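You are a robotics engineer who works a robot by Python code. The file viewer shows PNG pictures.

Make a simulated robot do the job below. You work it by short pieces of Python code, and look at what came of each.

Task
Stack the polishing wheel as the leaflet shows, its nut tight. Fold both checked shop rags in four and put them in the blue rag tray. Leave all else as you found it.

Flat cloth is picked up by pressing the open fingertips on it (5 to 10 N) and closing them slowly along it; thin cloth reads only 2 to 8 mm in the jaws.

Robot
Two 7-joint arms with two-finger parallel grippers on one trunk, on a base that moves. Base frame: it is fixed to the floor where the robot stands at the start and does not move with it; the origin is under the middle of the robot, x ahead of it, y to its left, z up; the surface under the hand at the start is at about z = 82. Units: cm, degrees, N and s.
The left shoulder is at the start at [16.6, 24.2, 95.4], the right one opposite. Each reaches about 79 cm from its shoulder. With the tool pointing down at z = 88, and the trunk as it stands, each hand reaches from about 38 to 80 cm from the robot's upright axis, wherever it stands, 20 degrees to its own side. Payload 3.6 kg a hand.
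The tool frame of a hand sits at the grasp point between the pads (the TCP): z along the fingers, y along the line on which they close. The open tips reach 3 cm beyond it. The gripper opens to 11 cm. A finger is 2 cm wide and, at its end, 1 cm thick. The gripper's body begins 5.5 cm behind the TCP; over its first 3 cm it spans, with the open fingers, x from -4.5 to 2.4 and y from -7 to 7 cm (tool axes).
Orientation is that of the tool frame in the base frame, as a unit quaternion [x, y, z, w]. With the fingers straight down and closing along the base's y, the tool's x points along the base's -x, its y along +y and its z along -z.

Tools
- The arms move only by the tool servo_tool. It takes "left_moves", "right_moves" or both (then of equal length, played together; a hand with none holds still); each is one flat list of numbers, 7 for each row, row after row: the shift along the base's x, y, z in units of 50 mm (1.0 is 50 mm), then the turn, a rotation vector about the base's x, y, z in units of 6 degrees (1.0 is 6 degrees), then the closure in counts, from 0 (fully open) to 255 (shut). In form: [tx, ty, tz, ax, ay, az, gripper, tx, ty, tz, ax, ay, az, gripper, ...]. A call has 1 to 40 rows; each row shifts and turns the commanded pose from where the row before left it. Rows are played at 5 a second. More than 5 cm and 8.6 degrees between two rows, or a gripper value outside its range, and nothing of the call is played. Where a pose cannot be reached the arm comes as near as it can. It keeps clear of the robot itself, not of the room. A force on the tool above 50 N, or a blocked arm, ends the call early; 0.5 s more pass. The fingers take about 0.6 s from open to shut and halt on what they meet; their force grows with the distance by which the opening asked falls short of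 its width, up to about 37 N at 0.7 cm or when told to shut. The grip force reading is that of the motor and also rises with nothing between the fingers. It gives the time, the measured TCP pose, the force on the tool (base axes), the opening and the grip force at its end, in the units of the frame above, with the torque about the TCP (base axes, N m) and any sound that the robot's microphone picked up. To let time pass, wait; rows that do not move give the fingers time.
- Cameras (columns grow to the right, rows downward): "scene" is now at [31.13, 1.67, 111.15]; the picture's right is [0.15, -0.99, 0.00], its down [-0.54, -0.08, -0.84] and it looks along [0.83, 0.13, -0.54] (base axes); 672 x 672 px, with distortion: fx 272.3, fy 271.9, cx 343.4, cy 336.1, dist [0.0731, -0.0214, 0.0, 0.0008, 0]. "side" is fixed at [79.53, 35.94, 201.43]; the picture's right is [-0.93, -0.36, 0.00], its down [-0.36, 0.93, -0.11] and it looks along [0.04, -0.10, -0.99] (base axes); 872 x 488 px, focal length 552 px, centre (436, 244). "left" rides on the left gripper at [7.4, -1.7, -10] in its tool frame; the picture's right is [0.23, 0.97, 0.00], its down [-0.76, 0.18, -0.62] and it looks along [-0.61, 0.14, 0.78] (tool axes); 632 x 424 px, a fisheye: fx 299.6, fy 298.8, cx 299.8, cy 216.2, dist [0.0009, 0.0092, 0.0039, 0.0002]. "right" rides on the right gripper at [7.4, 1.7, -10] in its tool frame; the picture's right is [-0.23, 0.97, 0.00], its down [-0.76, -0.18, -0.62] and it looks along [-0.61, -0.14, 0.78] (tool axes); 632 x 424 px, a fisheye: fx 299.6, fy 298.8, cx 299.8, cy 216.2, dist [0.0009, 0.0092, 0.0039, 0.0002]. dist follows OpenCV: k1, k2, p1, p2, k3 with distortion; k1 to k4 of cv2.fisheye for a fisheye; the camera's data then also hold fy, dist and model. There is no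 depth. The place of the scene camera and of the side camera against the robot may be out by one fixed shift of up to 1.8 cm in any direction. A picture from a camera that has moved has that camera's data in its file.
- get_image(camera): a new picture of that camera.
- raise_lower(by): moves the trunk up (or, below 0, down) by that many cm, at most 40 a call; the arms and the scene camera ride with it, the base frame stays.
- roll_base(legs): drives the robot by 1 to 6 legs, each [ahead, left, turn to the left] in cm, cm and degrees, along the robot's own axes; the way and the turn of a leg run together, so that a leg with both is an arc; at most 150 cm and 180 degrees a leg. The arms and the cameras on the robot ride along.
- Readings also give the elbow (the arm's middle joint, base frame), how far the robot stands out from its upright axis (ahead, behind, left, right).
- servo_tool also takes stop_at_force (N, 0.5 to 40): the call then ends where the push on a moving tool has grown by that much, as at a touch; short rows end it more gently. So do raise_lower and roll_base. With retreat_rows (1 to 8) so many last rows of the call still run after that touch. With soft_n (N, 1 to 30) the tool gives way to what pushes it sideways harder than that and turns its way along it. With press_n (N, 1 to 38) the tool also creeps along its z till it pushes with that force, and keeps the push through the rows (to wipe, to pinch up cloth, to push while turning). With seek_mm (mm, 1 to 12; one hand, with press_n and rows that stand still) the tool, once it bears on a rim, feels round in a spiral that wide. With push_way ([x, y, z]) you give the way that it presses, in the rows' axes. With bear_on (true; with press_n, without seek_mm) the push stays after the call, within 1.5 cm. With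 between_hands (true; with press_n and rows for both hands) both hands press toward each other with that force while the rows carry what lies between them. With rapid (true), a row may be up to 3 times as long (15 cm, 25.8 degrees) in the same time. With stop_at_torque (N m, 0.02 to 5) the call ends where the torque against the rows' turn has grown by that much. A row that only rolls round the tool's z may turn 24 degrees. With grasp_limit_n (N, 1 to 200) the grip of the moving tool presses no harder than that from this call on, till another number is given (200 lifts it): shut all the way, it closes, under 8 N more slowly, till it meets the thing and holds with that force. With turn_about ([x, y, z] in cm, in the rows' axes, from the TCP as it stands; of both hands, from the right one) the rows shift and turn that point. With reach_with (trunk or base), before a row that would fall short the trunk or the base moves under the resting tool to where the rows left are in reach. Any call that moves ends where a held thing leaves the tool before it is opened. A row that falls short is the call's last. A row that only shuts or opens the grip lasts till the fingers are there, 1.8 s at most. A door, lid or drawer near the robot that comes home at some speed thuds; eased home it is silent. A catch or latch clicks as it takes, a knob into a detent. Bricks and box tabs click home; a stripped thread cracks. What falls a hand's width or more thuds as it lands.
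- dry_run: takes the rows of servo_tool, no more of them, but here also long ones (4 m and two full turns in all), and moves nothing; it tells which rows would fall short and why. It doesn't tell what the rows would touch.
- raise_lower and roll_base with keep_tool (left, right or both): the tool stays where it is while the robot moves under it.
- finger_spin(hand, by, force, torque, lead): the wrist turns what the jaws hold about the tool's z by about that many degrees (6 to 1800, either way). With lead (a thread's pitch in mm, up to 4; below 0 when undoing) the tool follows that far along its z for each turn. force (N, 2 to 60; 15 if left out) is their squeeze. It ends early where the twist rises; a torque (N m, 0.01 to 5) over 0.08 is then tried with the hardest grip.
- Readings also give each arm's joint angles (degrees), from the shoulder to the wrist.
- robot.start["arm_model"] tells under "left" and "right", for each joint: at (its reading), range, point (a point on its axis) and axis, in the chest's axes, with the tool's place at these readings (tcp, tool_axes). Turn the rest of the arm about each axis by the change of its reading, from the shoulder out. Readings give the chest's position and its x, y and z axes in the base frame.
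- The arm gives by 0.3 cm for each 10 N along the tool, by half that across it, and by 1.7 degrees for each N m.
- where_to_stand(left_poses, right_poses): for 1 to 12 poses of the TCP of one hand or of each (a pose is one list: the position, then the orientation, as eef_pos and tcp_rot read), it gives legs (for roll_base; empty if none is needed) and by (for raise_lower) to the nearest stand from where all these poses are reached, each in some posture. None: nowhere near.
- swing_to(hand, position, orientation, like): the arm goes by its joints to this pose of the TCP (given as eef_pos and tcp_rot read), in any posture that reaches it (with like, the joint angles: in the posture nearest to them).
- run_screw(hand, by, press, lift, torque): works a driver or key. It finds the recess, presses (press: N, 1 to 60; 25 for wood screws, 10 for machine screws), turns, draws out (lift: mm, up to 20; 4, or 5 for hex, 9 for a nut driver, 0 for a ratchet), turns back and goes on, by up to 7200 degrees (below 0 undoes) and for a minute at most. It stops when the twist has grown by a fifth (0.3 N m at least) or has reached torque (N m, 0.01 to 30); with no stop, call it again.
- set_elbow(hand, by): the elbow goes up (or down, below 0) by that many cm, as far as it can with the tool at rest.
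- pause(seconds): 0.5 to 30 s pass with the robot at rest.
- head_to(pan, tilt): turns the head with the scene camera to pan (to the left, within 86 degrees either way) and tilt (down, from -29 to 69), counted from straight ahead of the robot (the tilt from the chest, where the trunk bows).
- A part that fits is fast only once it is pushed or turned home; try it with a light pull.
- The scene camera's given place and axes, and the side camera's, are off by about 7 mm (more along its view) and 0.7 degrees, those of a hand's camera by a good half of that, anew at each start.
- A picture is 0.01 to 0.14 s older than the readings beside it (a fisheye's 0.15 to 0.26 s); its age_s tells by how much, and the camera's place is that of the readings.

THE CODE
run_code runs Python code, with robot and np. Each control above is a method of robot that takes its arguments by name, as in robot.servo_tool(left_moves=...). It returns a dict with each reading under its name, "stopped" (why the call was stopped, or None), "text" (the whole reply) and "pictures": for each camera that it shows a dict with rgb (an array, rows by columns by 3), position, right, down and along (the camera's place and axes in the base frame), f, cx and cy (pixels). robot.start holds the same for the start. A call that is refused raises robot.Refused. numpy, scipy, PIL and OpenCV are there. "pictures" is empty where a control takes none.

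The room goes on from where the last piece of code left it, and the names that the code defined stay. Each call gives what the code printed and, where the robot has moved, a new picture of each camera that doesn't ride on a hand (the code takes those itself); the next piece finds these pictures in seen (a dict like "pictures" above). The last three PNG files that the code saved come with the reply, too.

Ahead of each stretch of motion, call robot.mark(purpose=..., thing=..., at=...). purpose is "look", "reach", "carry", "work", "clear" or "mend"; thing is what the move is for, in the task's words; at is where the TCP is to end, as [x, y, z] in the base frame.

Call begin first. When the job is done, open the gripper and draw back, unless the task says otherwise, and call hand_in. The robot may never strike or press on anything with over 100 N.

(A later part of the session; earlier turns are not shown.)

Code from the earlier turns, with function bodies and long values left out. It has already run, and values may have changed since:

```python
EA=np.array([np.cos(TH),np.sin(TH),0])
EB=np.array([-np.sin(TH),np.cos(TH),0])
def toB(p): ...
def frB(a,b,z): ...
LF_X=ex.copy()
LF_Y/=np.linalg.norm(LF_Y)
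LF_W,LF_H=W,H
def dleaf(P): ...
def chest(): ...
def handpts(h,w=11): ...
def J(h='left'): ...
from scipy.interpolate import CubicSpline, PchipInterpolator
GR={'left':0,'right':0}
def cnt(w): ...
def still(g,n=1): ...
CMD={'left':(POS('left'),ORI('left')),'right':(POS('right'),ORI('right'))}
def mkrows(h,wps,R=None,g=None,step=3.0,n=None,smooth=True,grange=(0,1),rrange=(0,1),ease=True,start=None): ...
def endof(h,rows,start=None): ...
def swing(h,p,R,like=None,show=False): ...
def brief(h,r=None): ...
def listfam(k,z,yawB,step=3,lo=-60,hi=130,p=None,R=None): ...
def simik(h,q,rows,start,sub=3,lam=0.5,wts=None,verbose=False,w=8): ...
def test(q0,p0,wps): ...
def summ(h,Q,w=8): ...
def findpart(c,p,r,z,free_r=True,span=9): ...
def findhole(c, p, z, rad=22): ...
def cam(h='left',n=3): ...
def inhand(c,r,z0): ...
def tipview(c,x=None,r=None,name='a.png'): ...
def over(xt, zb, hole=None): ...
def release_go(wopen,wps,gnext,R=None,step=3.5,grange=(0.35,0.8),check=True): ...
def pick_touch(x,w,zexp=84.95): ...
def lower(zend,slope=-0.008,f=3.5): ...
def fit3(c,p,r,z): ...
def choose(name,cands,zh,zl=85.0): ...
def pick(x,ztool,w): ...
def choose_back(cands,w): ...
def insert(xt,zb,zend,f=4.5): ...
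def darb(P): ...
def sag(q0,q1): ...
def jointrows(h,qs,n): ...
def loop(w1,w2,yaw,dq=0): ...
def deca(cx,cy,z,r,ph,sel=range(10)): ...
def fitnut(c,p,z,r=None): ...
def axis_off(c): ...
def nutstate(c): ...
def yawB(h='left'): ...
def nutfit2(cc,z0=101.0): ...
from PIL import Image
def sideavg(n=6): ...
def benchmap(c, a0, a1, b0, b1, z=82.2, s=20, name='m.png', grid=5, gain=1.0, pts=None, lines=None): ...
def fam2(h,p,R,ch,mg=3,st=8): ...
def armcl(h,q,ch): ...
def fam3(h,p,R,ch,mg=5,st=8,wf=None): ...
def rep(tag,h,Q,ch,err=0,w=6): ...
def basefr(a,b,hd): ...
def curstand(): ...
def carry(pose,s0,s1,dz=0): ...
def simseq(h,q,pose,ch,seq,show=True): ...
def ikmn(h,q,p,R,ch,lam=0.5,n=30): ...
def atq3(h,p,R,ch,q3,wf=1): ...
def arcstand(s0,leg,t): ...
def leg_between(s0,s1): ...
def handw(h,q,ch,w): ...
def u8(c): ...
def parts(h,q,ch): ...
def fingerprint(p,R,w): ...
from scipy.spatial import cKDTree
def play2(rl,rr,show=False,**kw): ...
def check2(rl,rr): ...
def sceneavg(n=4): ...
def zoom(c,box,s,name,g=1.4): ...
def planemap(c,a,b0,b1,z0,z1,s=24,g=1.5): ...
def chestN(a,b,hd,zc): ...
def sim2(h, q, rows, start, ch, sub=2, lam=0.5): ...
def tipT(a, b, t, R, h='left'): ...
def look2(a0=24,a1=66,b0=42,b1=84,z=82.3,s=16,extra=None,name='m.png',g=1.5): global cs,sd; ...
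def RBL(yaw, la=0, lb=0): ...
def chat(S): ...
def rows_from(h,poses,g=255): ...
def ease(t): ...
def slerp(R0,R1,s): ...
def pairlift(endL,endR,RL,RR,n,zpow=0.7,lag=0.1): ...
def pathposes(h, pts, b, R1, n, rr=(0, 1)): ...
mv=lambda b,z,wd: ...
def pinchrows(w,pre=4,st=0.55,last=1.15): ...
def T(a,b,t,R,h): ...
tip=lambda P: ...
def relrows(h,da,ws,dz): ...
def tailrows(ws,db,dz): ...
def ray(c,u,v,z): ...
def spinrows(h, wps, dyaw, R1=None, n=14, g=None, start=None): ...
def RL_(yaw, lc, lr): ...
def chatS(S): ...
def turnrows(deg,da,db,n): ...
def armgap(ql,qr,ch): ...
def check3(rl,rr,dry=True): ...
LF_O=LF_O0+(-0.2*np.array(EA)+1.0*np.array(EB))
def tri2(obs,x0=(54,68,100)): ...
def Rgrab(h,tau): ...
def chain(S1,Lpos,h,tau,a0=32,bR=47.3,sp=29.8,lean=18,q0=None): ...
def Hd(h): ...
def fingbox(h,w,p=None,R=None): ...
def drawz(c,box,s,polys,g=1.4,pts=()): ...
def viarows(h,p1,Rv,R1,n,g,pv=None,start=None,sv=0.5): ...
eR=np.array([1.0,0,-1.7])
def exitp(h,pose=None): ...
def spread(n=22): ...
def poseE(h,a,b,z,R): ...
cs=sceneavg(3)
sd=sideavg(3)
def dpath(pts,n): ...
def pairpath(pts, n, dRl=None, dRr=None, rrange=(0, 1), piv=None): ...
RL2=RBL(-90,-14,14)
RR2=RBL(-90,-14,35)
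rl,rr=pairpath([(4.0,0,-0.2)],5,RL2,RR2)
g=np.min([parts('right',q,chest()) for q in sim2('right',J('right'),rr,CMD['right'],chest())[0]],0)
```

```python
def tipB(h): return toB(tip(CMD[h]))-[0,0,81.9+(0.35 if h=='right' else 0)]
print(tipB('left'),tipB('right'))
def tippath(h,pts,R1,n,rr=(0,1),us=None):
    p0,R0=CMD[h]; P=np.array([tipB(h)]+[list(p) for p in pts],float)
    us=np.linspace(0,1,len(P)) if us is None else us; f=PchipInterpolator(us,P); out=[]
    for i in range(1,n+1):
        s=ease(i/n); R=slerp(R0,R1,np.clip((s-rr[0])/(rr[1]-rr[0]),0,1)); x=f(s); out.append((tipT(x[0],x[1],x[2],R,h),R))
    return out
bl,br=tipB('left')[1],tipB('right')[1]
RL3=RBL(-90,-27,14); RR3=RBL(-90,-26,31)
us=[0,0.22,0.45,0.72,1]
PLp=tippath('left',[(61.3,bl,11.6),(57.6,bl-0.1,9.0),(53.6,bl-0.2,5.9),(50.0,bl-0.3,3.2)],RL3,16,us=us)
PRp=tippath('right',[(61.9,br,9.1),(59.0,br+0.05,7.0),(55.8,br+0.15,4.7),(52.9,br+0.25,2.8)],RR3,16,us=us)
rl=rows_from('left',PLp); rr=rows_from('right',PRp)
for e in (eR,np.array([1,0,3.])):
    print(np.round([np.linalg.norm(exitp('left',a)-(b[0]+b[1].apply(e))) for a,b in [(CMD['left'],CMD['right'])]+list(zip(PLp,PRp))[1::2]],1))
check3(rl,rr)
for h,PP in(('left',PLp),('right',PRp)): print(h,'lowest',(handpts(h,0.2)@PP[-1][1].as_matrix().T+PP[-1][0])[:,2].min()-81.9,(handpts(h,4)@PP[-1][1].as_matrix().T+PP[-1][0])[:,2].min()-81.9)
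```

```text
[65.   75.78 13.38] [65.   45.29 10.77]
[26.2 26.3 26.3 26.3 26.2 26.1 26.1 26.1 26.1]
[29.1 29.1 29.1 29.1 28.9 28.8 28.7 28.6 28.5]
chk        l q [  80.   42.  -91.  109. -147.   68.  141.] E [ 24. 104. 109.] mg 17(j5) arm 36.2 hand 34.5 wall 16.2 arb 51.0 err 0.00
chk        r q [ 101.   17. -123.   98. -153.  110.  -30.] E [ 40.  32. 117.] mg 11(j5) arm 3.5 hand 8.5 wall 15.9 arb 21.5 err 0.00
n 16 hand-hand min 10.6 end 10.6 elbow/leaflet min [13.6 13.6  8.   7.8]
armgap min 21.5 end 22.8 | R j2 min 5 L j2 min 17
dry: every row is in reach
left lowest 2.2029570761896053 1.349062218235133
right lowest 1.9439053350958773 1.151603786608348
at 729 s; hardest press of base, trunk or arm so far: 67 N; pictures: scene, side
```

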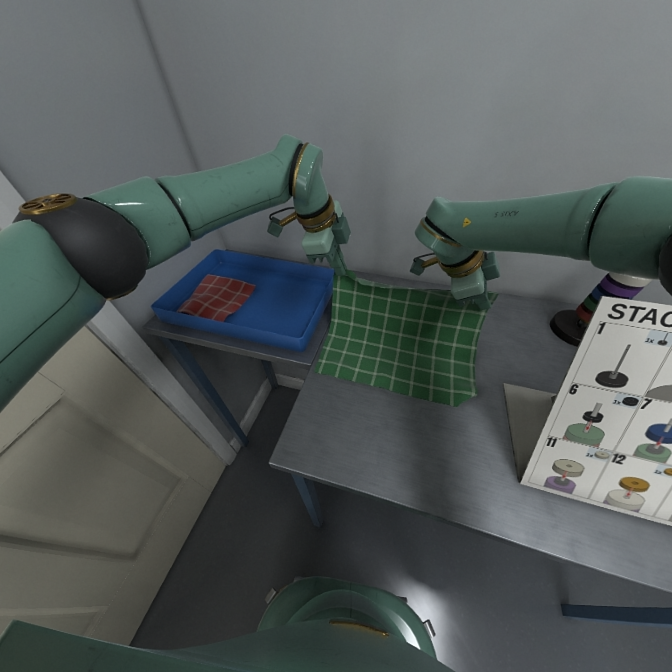

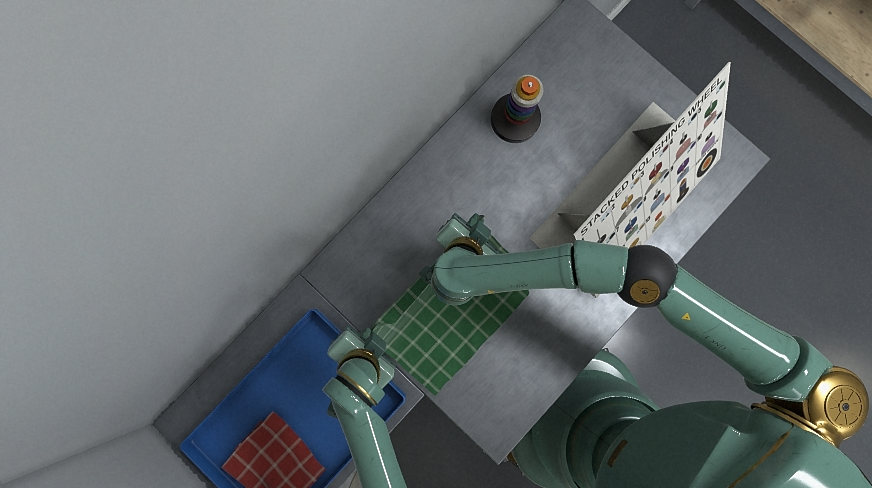

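```python
ch=chest()
for la,lb in[(-26,31),(-15,31),(-15,22),(-25,20),(-5,25),(-20,15),(-30,12)]:
    RR3=RBL(-90,la,lb)
    PRp=tippath('right',[(61.9,br,9.1),(59.0,br+0.05,7.0),(55.8,br+0.15,4.7),(52.0,br+0.25,2.2)],RR3,16,us=us)
    Q=sim2('right',J('right'),rows_from('right',PRp),CMD['right'],ch)[0]
    print(la,lb,np.min([parts('right',q,ch) for q in Q],0),Q[-1].round(),'hand %.1f'%dleaf(handw('right',Q[-1],ch,4)).min())
```

```text
-26 31 [13.4 13.4  8.   7.8] [ 101.   17. -123.  100. -154.  111.  -28.] hand 8.2
-15 31 [13.6 13.6  7.5  7.2] [ 101.   16. -121.   92. -142.  108.  -37.] hand 8.8
-15 22 [14.2 14.2  8.1  6.5] [ 101.   23. -118.   98. -140.  100.  -34.] hand 7.6
-25 20 [14.5 14.5  8.8  7.1] [ 102.   25. -121.  106. -151.   99.  -23.] hand 6.7
-5 25 [13.7 13.7  7.   5.7] [ 101.   20. -118.   87. -131.  104.  -46.] hand 8.4
-20 15 [14.7 14.7  8.8  6.3] [ 101.   29. -117.  105. -145.   94.  -27.] hand 5.9
-30 12 [15.  15.   9.3  6.8] [ 101.   31. -121.  113. -159.   93.  -16.] hand 4.9
at 729 s; hardest press of base, trunk or arm so far: 67 N; pictures: none, as the robot has not moved
```

```python
C=[LF_O+u*LF_X+v*LF_Y for u,v in[(0,0),(LF_W,0),(LF_W,LF_H),(0,LF_H),(0,0)]]
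print([toB(c) for c in C[:4]])
Image.fromarray(np.hstack([drawz(cs,(480,260,672,520),3,[C]),drawz(sd,(540,50,760,310),3,[C])])).save('m.png')
```

```text
[array([ 50.01,  38.78, 108.27]), array([ 51.28,  -2.87, 108.27]), array([36.28, -3.33, 81.6 ]), array([35.01, 38.32, 81.6 ])]
at 729 s; hardest press of base, trunk or arm so far: 67 N; pictures: m.png
```

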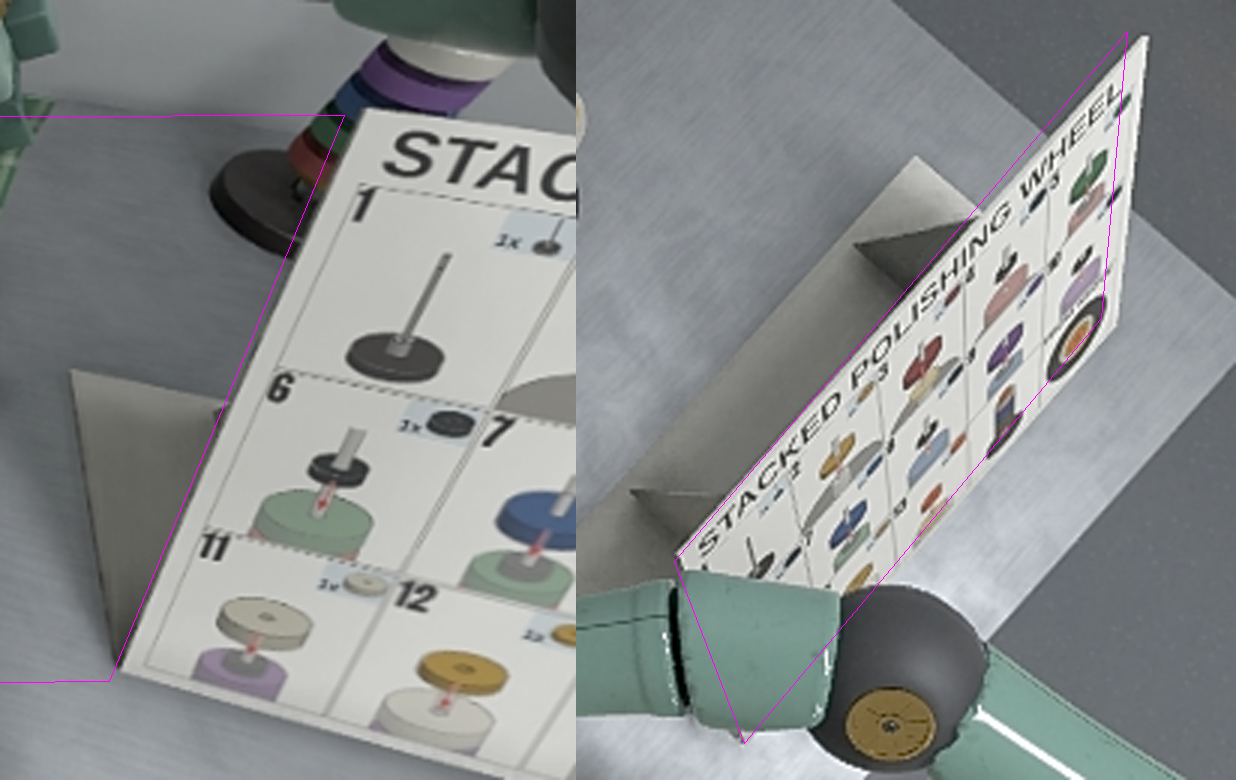

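```python
RL3=RBL(-90,-27,14); RR3=RBL(-90,-24,31)
PLp=tippath('left',[(61.3,bl,11.6),(57.6,bl-0.1,9.0),(53.6,bl-0.2,5.9),(50.2,bl-0.3,3.3)],RL3,16,us=us)
PRp=tippath('right',[(61.9,br,9.1),(59.0,br+0.05,7.0),(55.8,br+0.15,4.7),(53.0,br+0.25,2.9)],RR3,16,us=us)
rl=rows_from('left',PLp); rr=rows_from('right',PRp); check3(rl,rr)
robot.mark(purpose='work',thing='green rag, first fold',at=list(PRp[-1][0]))
r=play2(rl+still(255,1),rr+still(255,1)); print(parts('right',J('right'),chest()))
look2(38,70,40,82,s=18)
zoom(cs,(280,280,540,450),5,'s.png')
cr=cam('right'); cl=cam('left')
Image.fromarray(np.hstack([zoom(cl,(60,0,520,300),2,None),zoom(cr,(60,0,520,300),2,None)])).save('l.png')
```

```text
chk        l q [  80.   42.  -91.  109. -146.   68.  141.] E [ 24. 104. 109.] mg 18(j5) arm 36.2 hand 34.5 wall 16.2 arb 51.0 err 0.00
chk        r q [ 102.   17. -123.   97. -151.  109.  -31.] E [ 40.  32. 118.] mg 13(j5) arm 3.5 hand 8.6 wall 15.9 arb 21.5 err 0.00
n 16 hand-hand min 10.6 end 10.6 elbow/leaflet min [13.7 13.7  8.   7.7]
armgap min 21.5 end 22.8 | R j2 min 5 L j2 min 17
dry: every row is in reach
left t 732.8 B [48.81 76.17 87.9 ] F [0.3, -0.4, 0.9] M [0.1, 0.14, 0.0] w 0.18 gf 37.4 q [  79.   41.  -90.  109. -147.   69.  140.] E [ 24. 104. 109.] zc 117.91
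right t 732.8 B [51.77 46.93 87.46] F [0.7, 0.1, 0.0] M [0.02, 0.11, -0.06] w 0.22 gf 37.5 q [ 106.   13. -130.   97. -142.  101.  -25.] E [ 40.  34. 120.] zc 117.91
   >> None ['hardest press of base, trunk or arm so far: 67 N', 'stops so far: 2']
[15.3 15.3  9.2  9. ]
at 733 s; hardest press of base, trunk or arm so far: 67 N; pictures: scene, side, m.png, s.png, l.png
```

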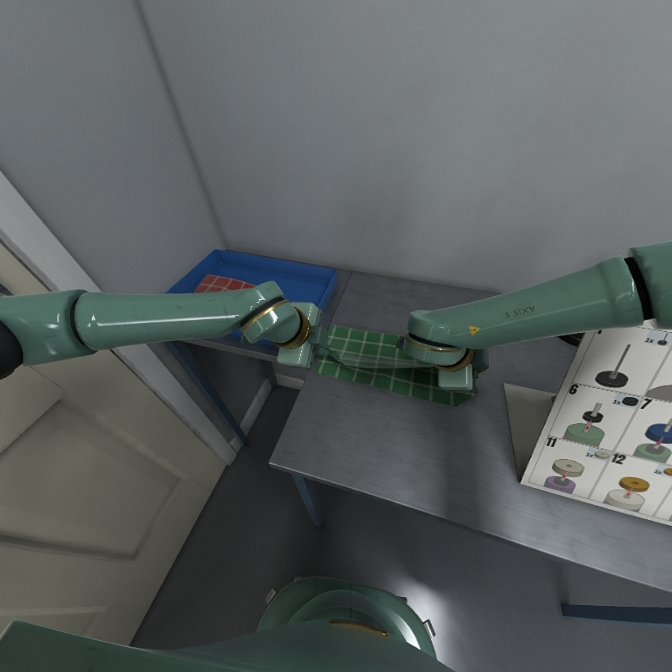

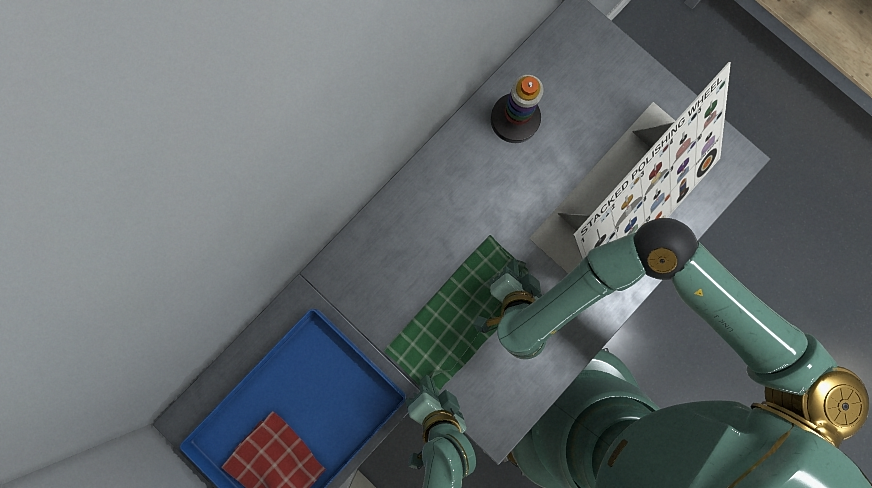

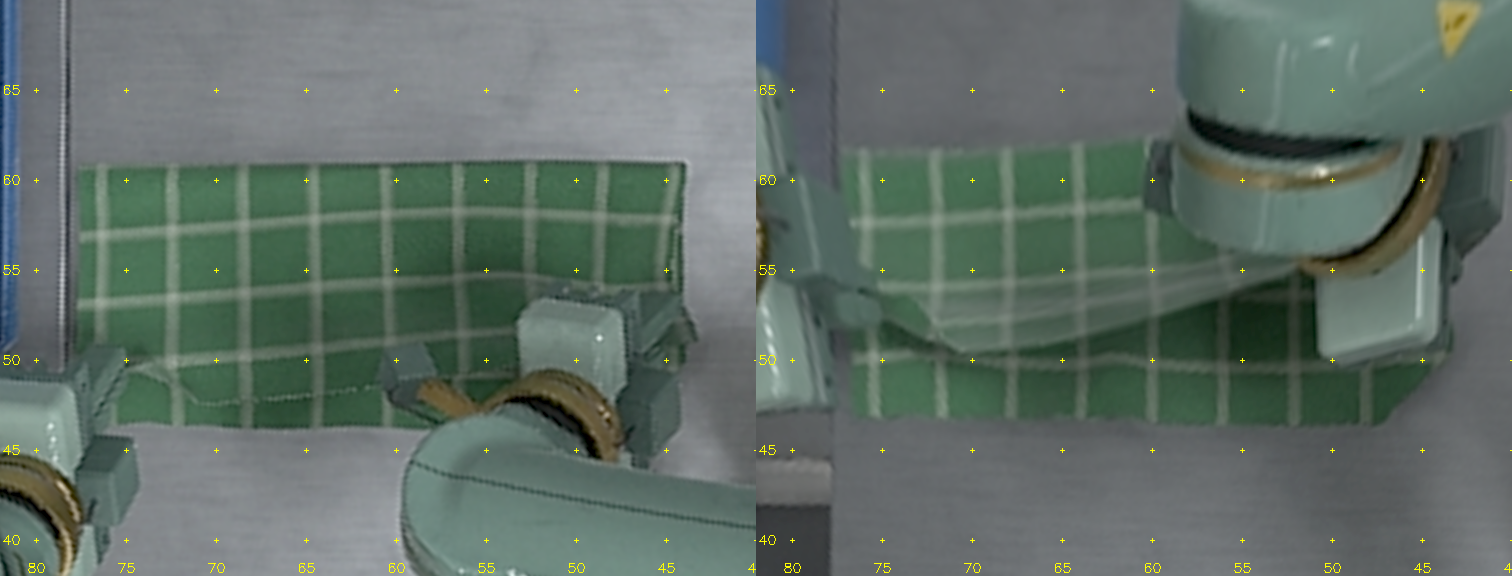

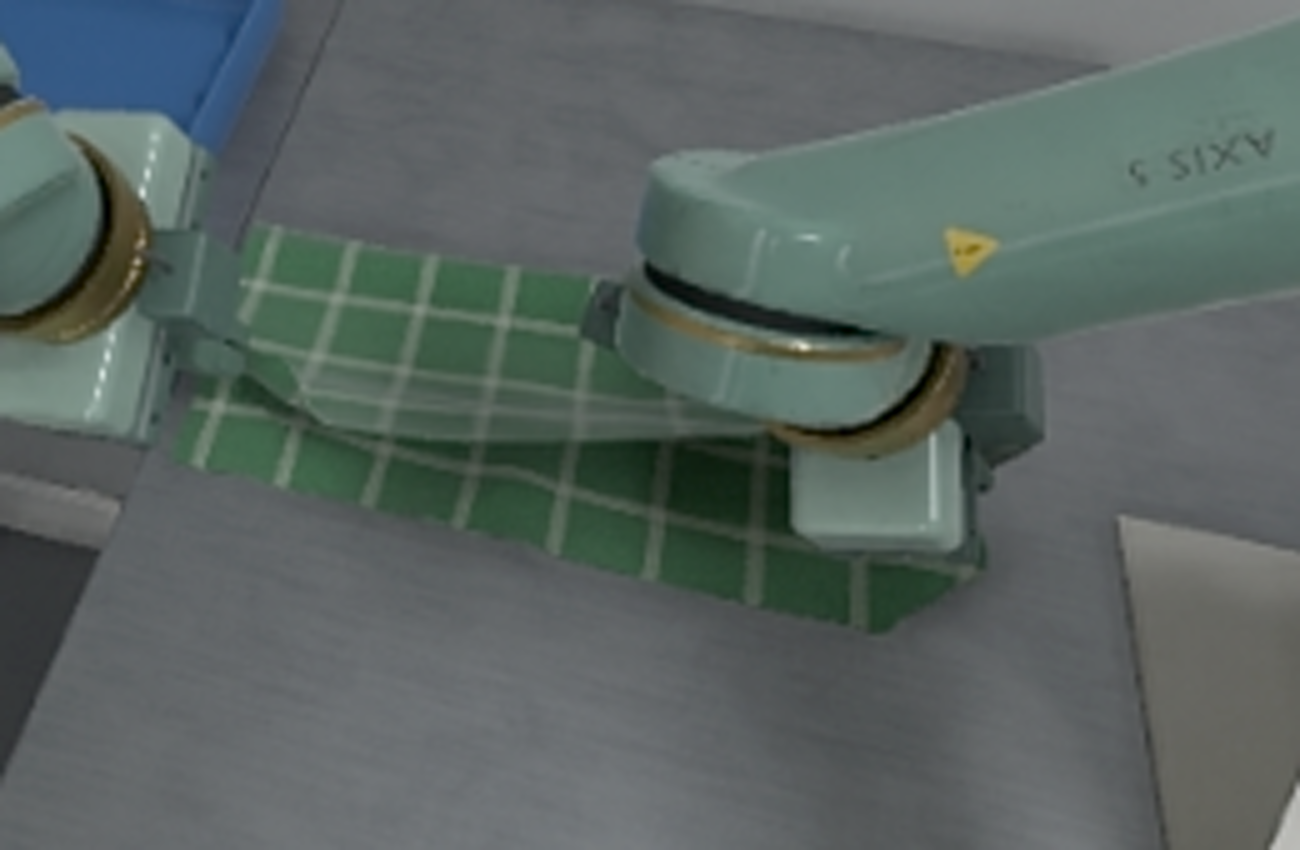

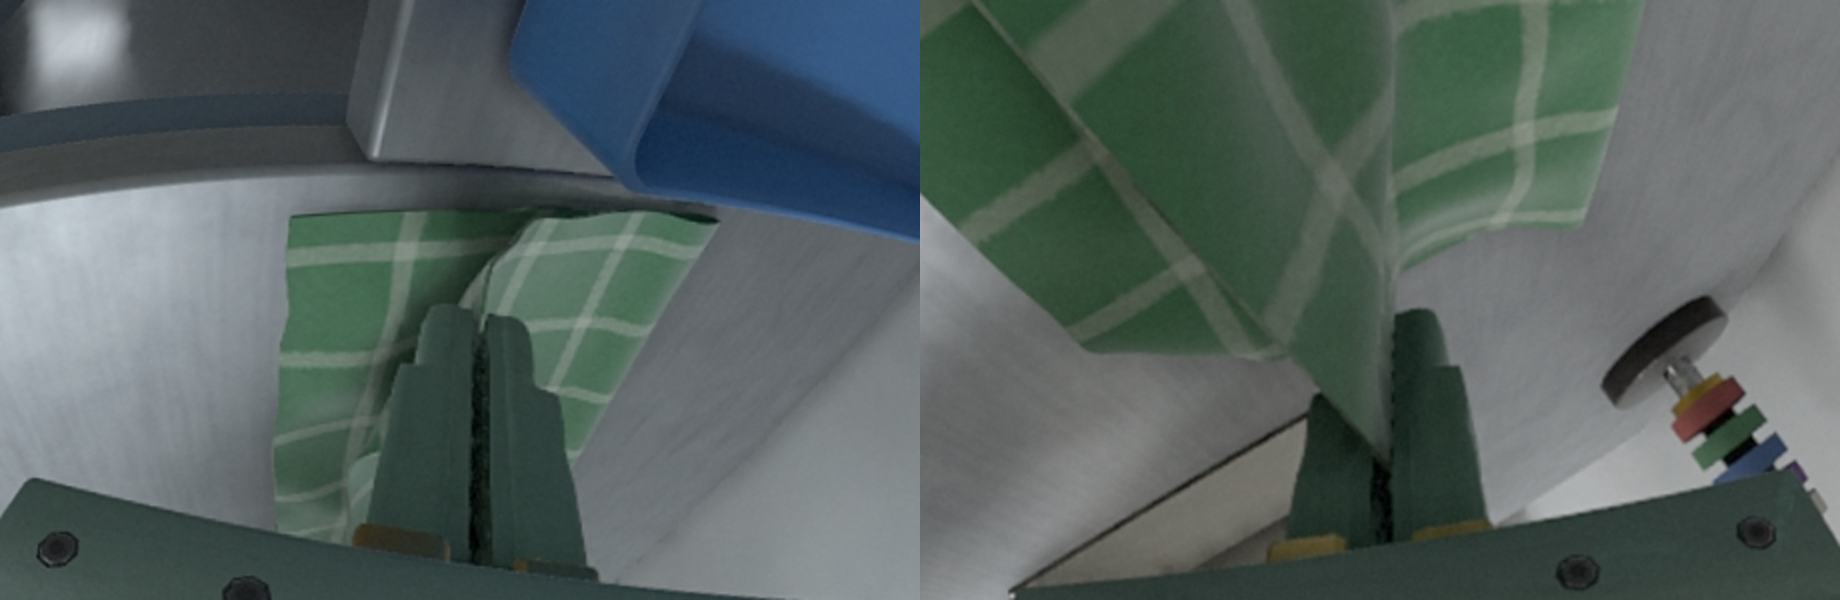

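```python
def relseq(h,steps,Rs=None):
    # steps: (da,db,dz,opening)
    return [list((d[0]*np.array(EA)+d[1]*np.array(EB)+np.array([0,0,d[2]]))/5)+[0,0,0,cnt(d[3]) if d[3]>0 else 255] for d in steps]
rl=relseq('left',[(-0.25,0,-0.4,0),(-0.3,0,-0.4,0),(-0.05,0,-0.1,0),(0,0,0,0),(0,0,0.3,3.0),(-0.6,0,0.7,5.5),(-1.0,0,0.9,7.0),(-1.3,0,1.2,7.0),(-1.3,0,1.7,7.0)])
rr=relseq('right',[(-0.6,0,-0.25,0),(-0.7,0,-0.3,0),(-0.2,0,-0.05,0),(0,0,0,0),(0,0,0.3,3.0),(-0.8,0,0.7,5.5),(-1.3,0,0.9,7.0),(-1.5,0,1.2,7.0),(-1.5,0.2,1.7,7.0)])
eLp=endof('left',rl); eRp=endof('right',rr)
GR0=dict(GR); GR['left']=GR['right']=cnt(7)
rl+=mkrows('left',[frB(42.5,77.5,99)],RBL(-105,-10,6),cnt(6),start=eLp,n=5)
rr+=mkrows('right',[frB(41,52,98)],RBL(-75,-8,14),cnt(6),start=eRp,n=5)
GR.update(GR0)
check3(rl,rr)
for h,rows in(('left',rl),('right',rr)):
    print(h,[round((handpts(h,11.02*(1-rows[i][6]/255))@endof(h,rows[:i+1])[1].as_matrix().T+endof(h,rows[:i+1])[0])[:,2].min()-81.9,1) for i in range(len(rows))])
```

```text
chk        l q [ 101.   43.  -92.  117. -125.   95.  115.] E [ 25. 105. 118.] mg 14(j5) arm 36.4 hand 34.4 wall 31.2 arb 54.7 err 0.00
chk        r q [ 110.   25. -105.  117. -128.  112.  -43.] E [ 39.  28. 123.] mg 14(j5) arm 4.1 hand 6.5 wall 28.6 arb 27.2 err 0.00
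n 14 hand-hand min 7.9 end 7.9 elbow/leaflet min [14.1 14.1  8.6  8.5]
armgap min 22.6 end 22.7 | R j2 min 14 L j2 min 42
dry: every row is in reach
left [np.float64(1.9), np.float64(1.5), np.float64(1.4), np.float64(1.4), np.float64(1.1), np.float64(1.2), np.float64(1.8), np.float64(3.0), np.float64(4.7), np.float64(6.0), np.float64(7.8), np.float64(10.0), np.float64(11.9), np.float64(13.2)]
right [np.float64(1.9), np.float64(1.6), np.float64(1.5), np.float64(1.5), np.float64(1.3), np.float64(1.5), np.float64(2.1), np.float64(3.3), np.float64(5.0), np.float64(6.1), np.float64(7.8), np.float64(9.7), np.float64(11.4), np.float64(12.6)]
at 733 s; hardest press of base, trunk or arm so far: 67 N; pictures: scene, side
```

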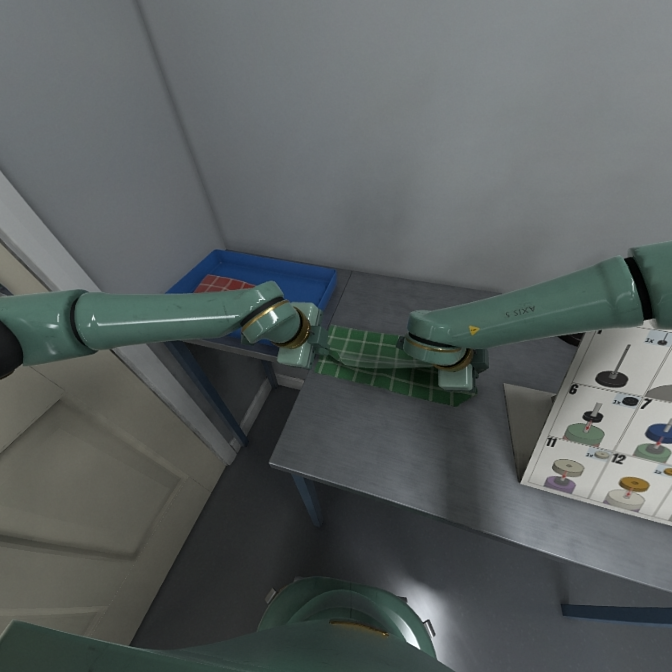

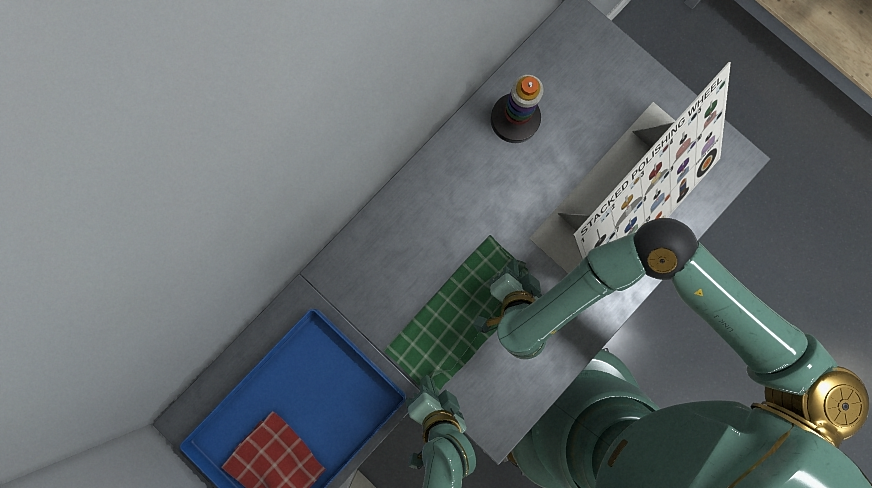

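```python
robot.mark(purpose='clear',thing='green rag, first fold',at=list(eRp[0]))
r=play2(rl[:9],rr[:9]); print(parts('right',J('right'),chest()))
look2(38,70,40,82,s=18)
cr=cam('right'); cl=cam('left')
Image.fromarray(np.hstack([zoom(cl,(120,0,620,300),2,None),zoom(cr,(120,0,620,300),2,None)])).save('l.png')
```

```text
left t 735.2 B [43.97 76.17 91.77] F [0.4, -0.4, 0.6] M [0.07, 0.09, 0.0] w 7.02 gf 0.1 q [  83.   47.  -90.  123. -149.   76.  144.] E [ 23. 106. 111.] zc 117.84
right t 735.2 B [45.13 47.09 91.67] F [0.9, 0.0, 0.2] M [0.01, 0.1, -0.06] w 6.95 gf 0.0 q [ 113.   14. -127.  114. -142.  110.  -19.] E [ 40.  33. 123.] zc 117.84
   >> None ['hardest press of base, trunk or arm so far: 67 N', 'stops so far: 2']
[18.3 18.3 13.4 13.2]
at 735 s; hardest press of base, trunk or arm so far: 67 N; pictures: scene, side, m.png, l.png
```

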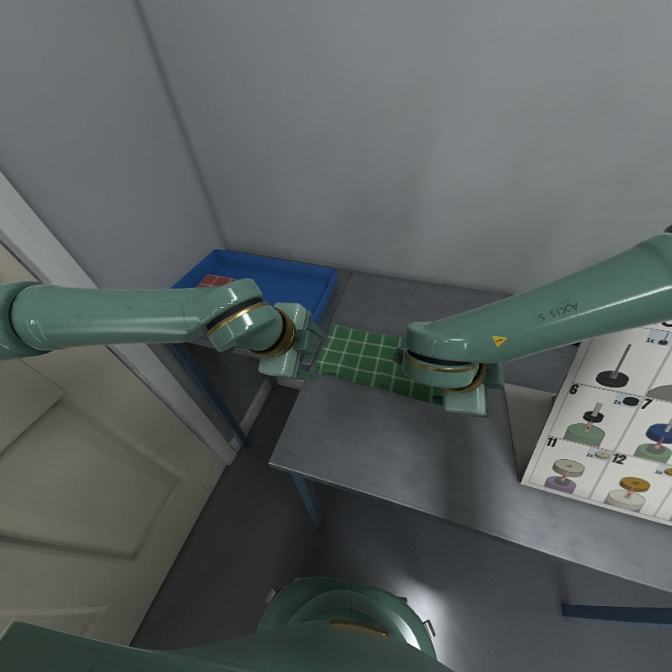

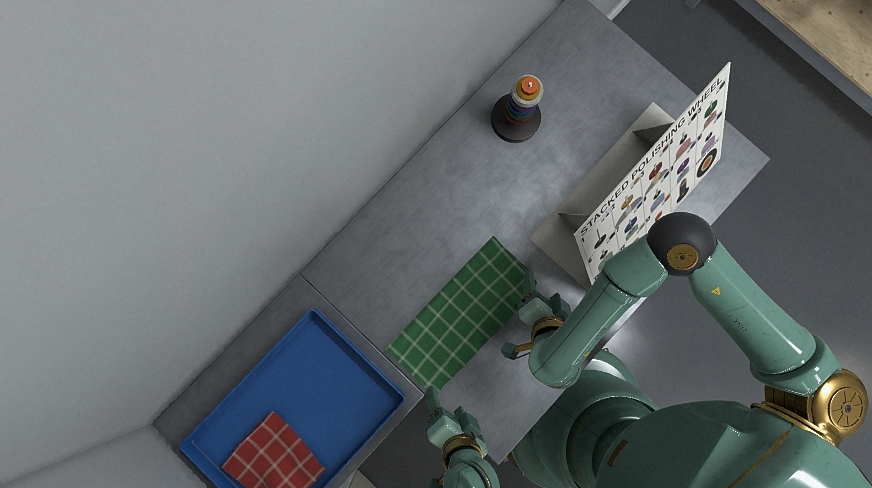

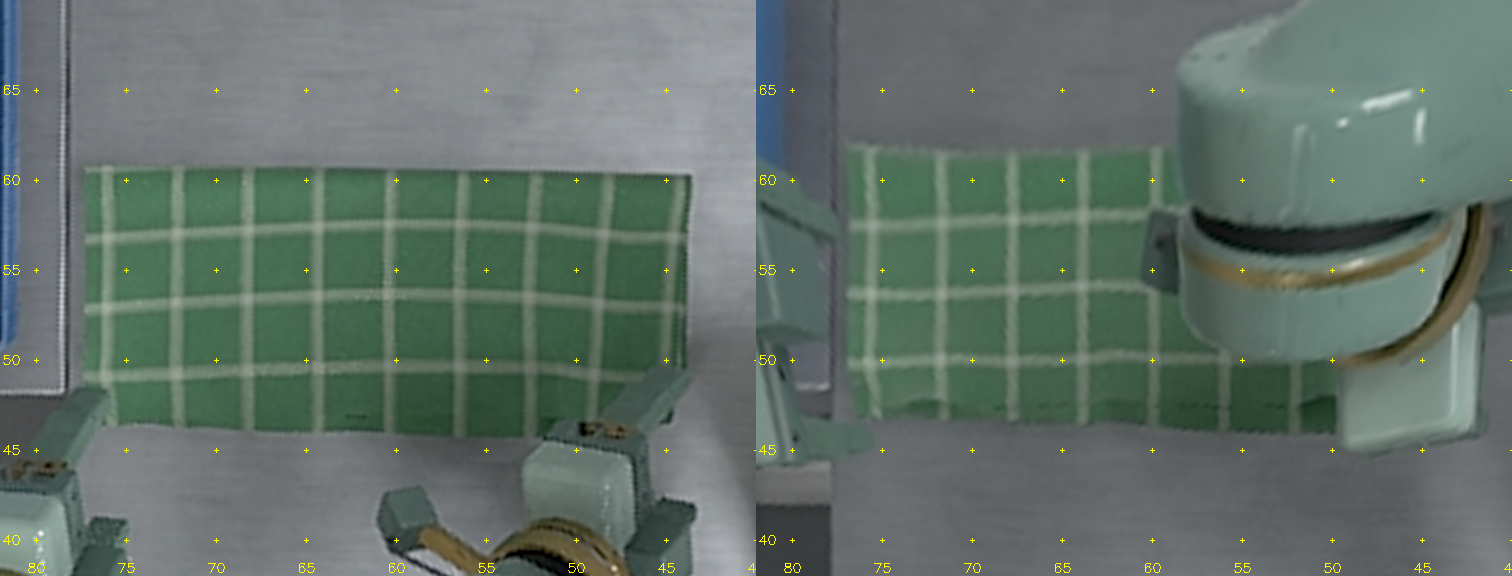

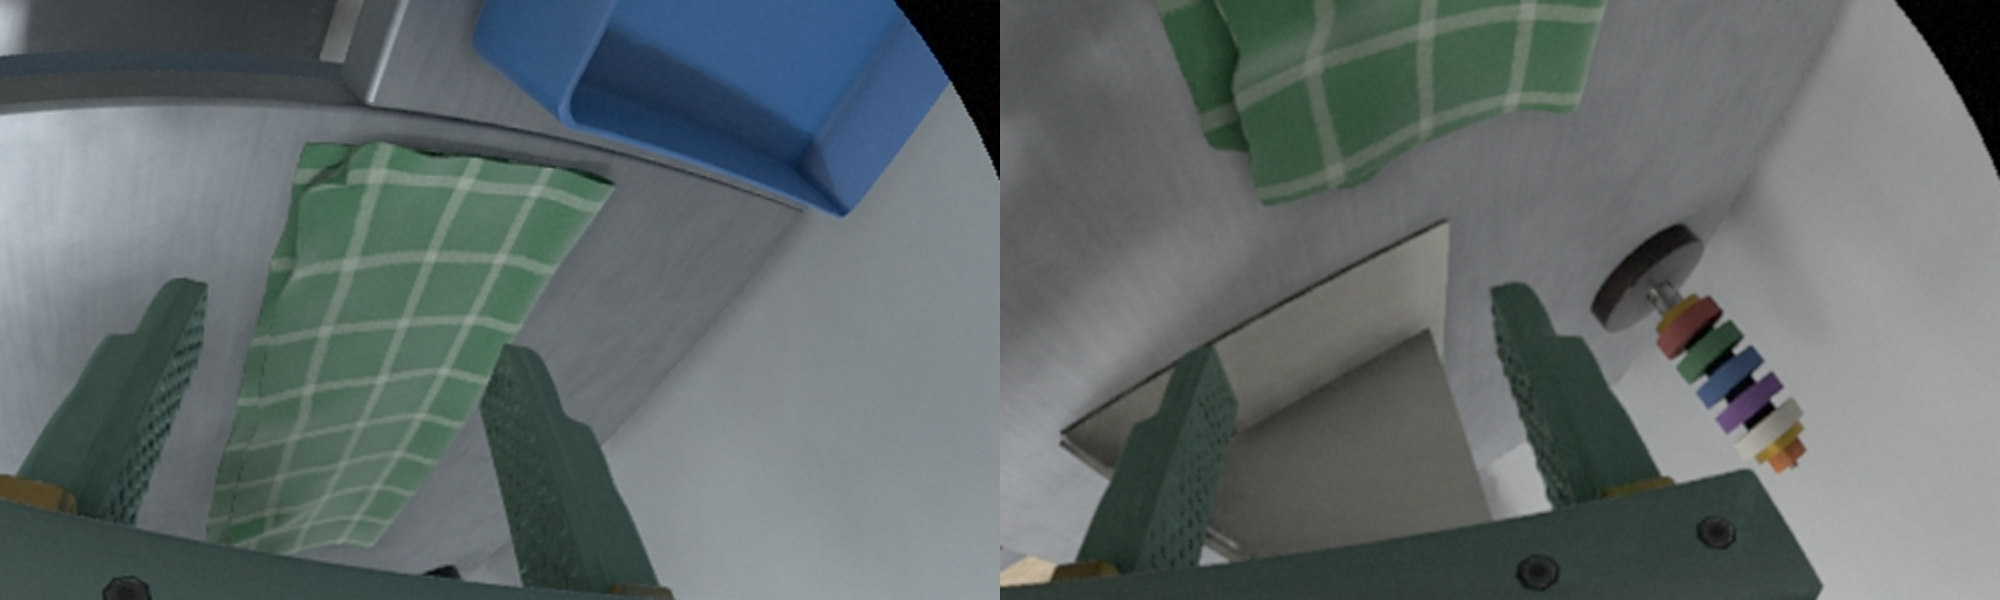

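```python
S0=curstand(); print(S0)
bm=60.6; aR,aL=48.9,59.4
def chain2(S1,lr=-9,ll=0,q3R=-122,show=False,bs=57.5,be=74.5,lb=15):
    ch1=chatS(S1); RRp=RBL(0,lr,0); RLp=RBL(-180,ll,0)
    out=[]
    qR=atq3('right',tipT(aR,bm,0.3,RRp,'right'),RRp,ch1,q3R)
    L1=carry(CMD['left'],S0,S1)
    rows=mkrows('left',[frB(52,70,96),tipT(aL,bm,0.3,RLp)],RLp,255,start=L1,n=18); Q,eL_,err=sim2('left',J('left'),rows,L1,ch1); qL=Q[-1]
    if qR is None: return None
    st={'left':(qL,eL_),'right':(qR,(tipT(aR,bm,0.3,RRp,'right'),RRp))}
    QL=[qL];QR=[qR]; E=err
    for b,t,l in[(bm-0.5,7,0),(bs,14,0),(bs+5,9.5,3),(bs+11,5.5,9),(be,1.8,lb)]:
        for h,a,R in(('left',aL,RBL(-180,ll,l)),('right',aR,RBL(0,lr,l))):
            q,ps=st[h]; rows=mkrows(h,[tipT(a,b,t,R,h)],R,255,start=ps,n=3); Q,e,err=sim2(h,q,rows,ps,ch1); st[h]=(Q[-1],e); E=max(E,err)
            (QL if h=='left' else QR).extend(Q)
    QL=np.array(QL);QR=np.array(QR)
    gap=[armgap(x,y,ch1) for x,y in zip(QL,QR)]; hh=min(cKDTree(handw('left',x,ch1,3)).query(handw('right',y,ch1,3))[0].min() for x,y in zip(QL[::3],QR[::3]))
    pr=np.min([parts('right',q,ch1) for q in QR],0)
    print(S1,'gap %.1f/%.1f hh %.1f'%(gap[0],min(gap),hh),'Rj2 %.0f Lj2 %.0f Lj4 %.0f'%(QR[:,1].min(),QL[:,1].min(),QL[:,3].min()),'parts',pr,'err %.1f'%E,'Lq',QL[0].round(),'Rq7 %.0f'%QR[0][6])
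for S1 in [tuple(np.round(S0,1)),(2,58,6.8),(4.3,57.8,6.8),(4.3,57.8,0),(2,58,0),(2,60,0),(4,61,0),(2,62,-5),(4,58,-6),(0,58,-5)]:
    chain2(S1)
```

```text
(np.float64(-1.3296628764590839), np.float64(58.32284712387562), 6.799999999999999)
(np.float64(-1.3), np.float64(58.3), np.float64(6.8)) gap 6.5/6.2 hh 2.0 Rj2 -23 Lj2 -23 Lj4 13 parts [14.5 14.5 10.  10. ] err 1.4 Lq [  86.  -21.  -99.   13. -115.   89.    3.] Rq7 -109
(2, 58, 6.8) gap 8.7/7.9 hh 2.9 Rj2 -23 Lj2 -15 Lj4 36 parts [12.8 12.8  8.9  8.9] err 0.6 Lq [  90.  -13. -108.   36. -108.   88.   16.] Rq7 -102
(4.3, 57.8, 6.8) gap 10.2/8.6 hh 2.8 Rj2 -23 Lj2 -9 Lj4 51 parts [11.9 11.9  8.5  8.5] err 0.2 Lq [  92.   -7. -108.   51. -109.   86.   26.] Rq7 -97
(4.3, 57.8, 0) gap 11.4/10.4 hh 2.9 Rj2 -23 Lj2 3 Lj4 64 parts [13.3 13.3  9.4  9.4] err 3.1 Lq [  93.    6. -108.   64. -112.   84.   34.] Rq7 -102
(2, 58, 0) gap 10.5/9.6 hh 2.9 Rj2 -23 Lj2 -0 Lj4 55 parts [14.4 14.4 10.1 10.1] err 3.2 Lq [  92.    2. -107.   55. -110.   85.   28.] Rq7 -108
(2, 60, 0) gap 10.4/9.4 hh 2.9 Rj2 -23 Lj2 -4 Lj4 50 parts [14.4 14.4 10.  10. ] err 1.8 Lq [  92.   -2. -107.   50. -110.   86.   27.] Rq7 -107
(4, 61, 0) gap 11.2/10.2 hh 2.9 Rj2 -23 Lj2 -3 Lj4 57 parts [13.4 13.4  9.3  9.3] err 0.9 Lq [  92.   -0. -108.   57. -111.   85.   33.] Rq7 -103
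(2, 62, -5) gap 11.2/10.7 hh 2.9 Rj2 -22 Lj2 1 Lj4 57 parts [15.8 15.8 11.  11. ] err 3.0 Lq [  92.    4. -107.   57. -111.   85.   33.] Rq7 -112
(4, 58, -6) gap 12.0/11.2 hh 2.9 Rj2 -23 Lj2 13 Lj4 73 parts [13.9 13.9 10.5 10.5] err 5.7 Lq [  93.   16. -107.   73. -114.   84.   40.] Rq7 -109
(0, 58, -5) gap 10.5/10.0 hh 2.9 Rj2 -23 Lj2 6 Lj4 56 parts [16.7 16.7 12.  12. ] err 8.0 Lq [  92.    9. -107.   56. -110.   85.   28.] Rq7 -118
at 735 s; hardest press of base, trunk or arm so far: 67 N; pictures: none, as the robot has not moved
```

```python
def chain3(S1,bs,be,lb,q3R=-118,lr=-9,ll=0,q3L=-100):
    ch1=chatS(S1); RRp=RBL(0,lr,0); RLp=RBL(-180,ll,0)
    pR=tipT(aR,bm,0.3,RRp,'right'); pL=tipT(aL,bm,0.3,RLp)
    qR=atq3('right',pR,RRp,ch1,q3R); qL=atq3('left',pL,RLp,ch1,q3L)
    if qR is None or qL is None: return None
    st={'left':(qL,(pL,RLp)),'right':(qR,(pR,RRp))}; QL=[qL];QR=[qR]; E=0; d=be-bs
    for b,t,l in[((bm+bs)/2,9,0),(bs,14,0),(bs+0.3*d,9.5,0.2*lb),(bs+0.65*d,5.5,0.6*lb),(be,1.8,lb)]:
        for h,a,R in(('left',aL,RBL(-180,ll,l)),('right',aR,RBL(0,lr,l))):
            q,ps=st[h]; rows=mkrows(h,[tipT(a,b,t,R,h)],R,255,start=ps,n=2); Q,e,err=sim2(h,q,rows,ps,ch1); st[h]=(Q[-1],e); E=max(E,err)
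            (QL if h=='left' else QR).extend(Q)
    QL=np.array(QL);QR=np.array(QR)
    gap=min(armgap(x,y,ch1) for x,y in zip(QL,QR)); pr=np.min([parts('right',q,ch1) for q in QR],0)
    sc=min((gap-9.3)*3,QR[:,1].min()+8,(QL[:,1].min()+16),(QL[:,3].min()-30)/2,(pr[1]-9)*2,(min(pr[2:])-7.5)*2,-20*E+10)
    return sc,'%s b %.0f>%.0f lb %d q3 %d: gap %.1f Rj2 %.0f Lj2 %.0f Lj4 %.0f parts %s err %.1f'%(S1,bs,be,lb,q3R,gap,QR[:,1].min(),QL[:,1].min(),QL[:,3].min(),pr,E)
res=[]
for S1 in [(4.3,57.8,6.8),(4.3,57.8,0),(3,62,0),(3,62,-6),(1.3,66,-6),(1.3,66,-12),(0.3,70,-12),(0.3,70,-18),(1.3,66,-18)]:
    for bs,be,lb in[(52,68,10),(55,71,5),(69,53,-12),(73,57,-12)]:
        for q3 in(-108,-120):
            o=chain3(S1,bs,be,lb,q3)
            if o: res.append(o)
res.sort(key=lambda x:-x[0])
for o in res[:22]: print('%.1f'%o[0],o[1])
```

```text
-1.6 (3, 62, 0) b 55>71 lb 5 q3 -108: gap 10.3 Rj2 -10 Lj2 -13 Lj4 42 parts [10.5 10.5  6.7  6.7] err 0.0
-3.1 (1.3, 66, -6) b 55>71 lb 5 q3 -108: gap 10.0 Rj2 -11 Lj2 -14 Lj4 33 parts [14.5 14.5  9.5  9.5] err 0.0
-3.3 (4.3, 57.8, 6.8) b 55>71 lb 5 q3 -120: gap 9.5 Rj2 -11 Lj2 -14 Lj4 45 parts [11.1 11.1  7.8  7.8] err 0.0
-4.8 (0.3, 70, -12) b 55>71 lb 5 q3 -108: gap 9.9 Rj2 -13 Lj2 -15 Lj4 25 parts [18.  18.  12.2 12.1] err 0.0
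-4.9 (3, 62, 0) b 55>71 lb 5 q3 -120: gap 10.3 Rj2 -13 Lj2 -13 Lj4 42 parts [13.3 13.3  9.1  9.1] err 0.0
-5.7 (4.3, 57.8, 0) b 69>53 lb -12 q3 -120: gap 9.9 Rj2 -10 Lj2 -22 Lj4 28 parts [12.6 12.6  8.2  5.2] err 0.0
-6.2 (4.3, 57.8, 0) b 69>53 lb -12 q3 -108: gap 9.9 Rj2 -7 Lj2 -22 Lj4 28 parts [9.1 9.1 5.8 4.4] err 0.0
-6.4 (1.3, 66, -6) b 55>71 lb 5 q3 -120: gap 10.0 Rj2 -14 Lj2 -14 Lj4 33 parts [16.4 16.4 11.3 11.3] err 0.0
-6.6 (4.3, 57.8, 6.8) b 52>68 lb 10 q3 -120: gap 9.3 Rj2 -10 Lj2 -23 Lj4 33 parts [11.1 11.1  7.8  7.8] err 0.0
-6.6 (4.3, 57.8, 6.8) b 52>68 lb 10 q3 -108: gap 9.3 Rj2 -7 Lj2 -23 Lj4 33 parts [7.  7.  4.2 4.6] err 0.0
-6.6 (4.3, 57.8, 6.8) b 55>71 lb 5 q3 -108: gap 9.5 Rj2 -8 Lj2 -14 Lj4 45 parts [7.  7.  4.2 4.6] err 0.0
-6.7 (3, 62, 0) b 52>68 lb 10 q3 -108: gap 9.3 Rj2 -8 Lj2 -23 Lj4 26 parts [10.5 10.5  6.7  6.7] err 0.0
-6.7 (3, 62, 0) b 52>68 lb 10 q3 -120: gap 9.3 Rj2 -12 Lj2 -23 Lj4 26 parts [13.3 13.3  9.1  9.1] err 0.0
-7.2 (4.3, 57.8, 0) b 73>57 lb -12 q3 -108: gap 10.4 Rj2 -15 Lj2 -10 Lj4 46 parts [9.1 9.1 5.6 4.6] err 0.0
-7.6 (3, 62, -6) b 73>57 lb -12 q3 -108: gap 10.9 Rj2 -16 Lj2 -10 Lj4 40 parts [12.5 12.5  8.1  6.5] err 0.0
-8.0 (4.3, 57.8, 0) b 52>68 lb 10 q3 -108: gap 10.4 Rj2 -16 Lj2 -7 Lj4 53 parts [9.1 9.1 5.8 5.8] err 0.0
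-8.1 (0.3, 70, -12) b 55>71 lb 5 q3 -120: gap 9.9 Rj2 -16 Lj2 -15 Lj4 25 parts [19.5 19.5 13.8 13.7] err 0.0
-8.5 (3, 62, -6) b 52>68 lb 10 q3 -108: gap 11.2 Rj2 -16 Lj2 -7 Lj4 48 parts [12.5 12.5  8.1  8.1] err 0.0
-9.1 (4.3, 57.8, 0) b 73>57 lb -12 q3 -120: gap 10.4 Rj2 -17 Lj2 -10 Lj4 46 parts [12.6 12.6  7.5  5.8] err 0.0
-9.2 (1.3, 66, -12) b 73>57 lb -12 q3 -108: gap 10.5 Rj2 -17 Lj2 -12 Lj4 30 parts [16.5 16.5 11.   8.4] err 0.0
-9.5 (3, 62, -6) b 73>57 lb -12 q3 -120: gap 10.9 Rj2 -17 Lj2 -10 Lj4 40 parts [15.  15.   9.8  7.5] err 0.0
-9.6 (4.3, 57.8, 0) b 55>71 lb 5 q3 -108: gap 10.4 Rj2 -18 Lj2 -1 Lj4 60 parts [9.1 9.1 5.8 5.8] err 0.0
at 735 s; hardest press of base, trunk or arm so far: 67 N; pictures: none, as the robot has not moved
```

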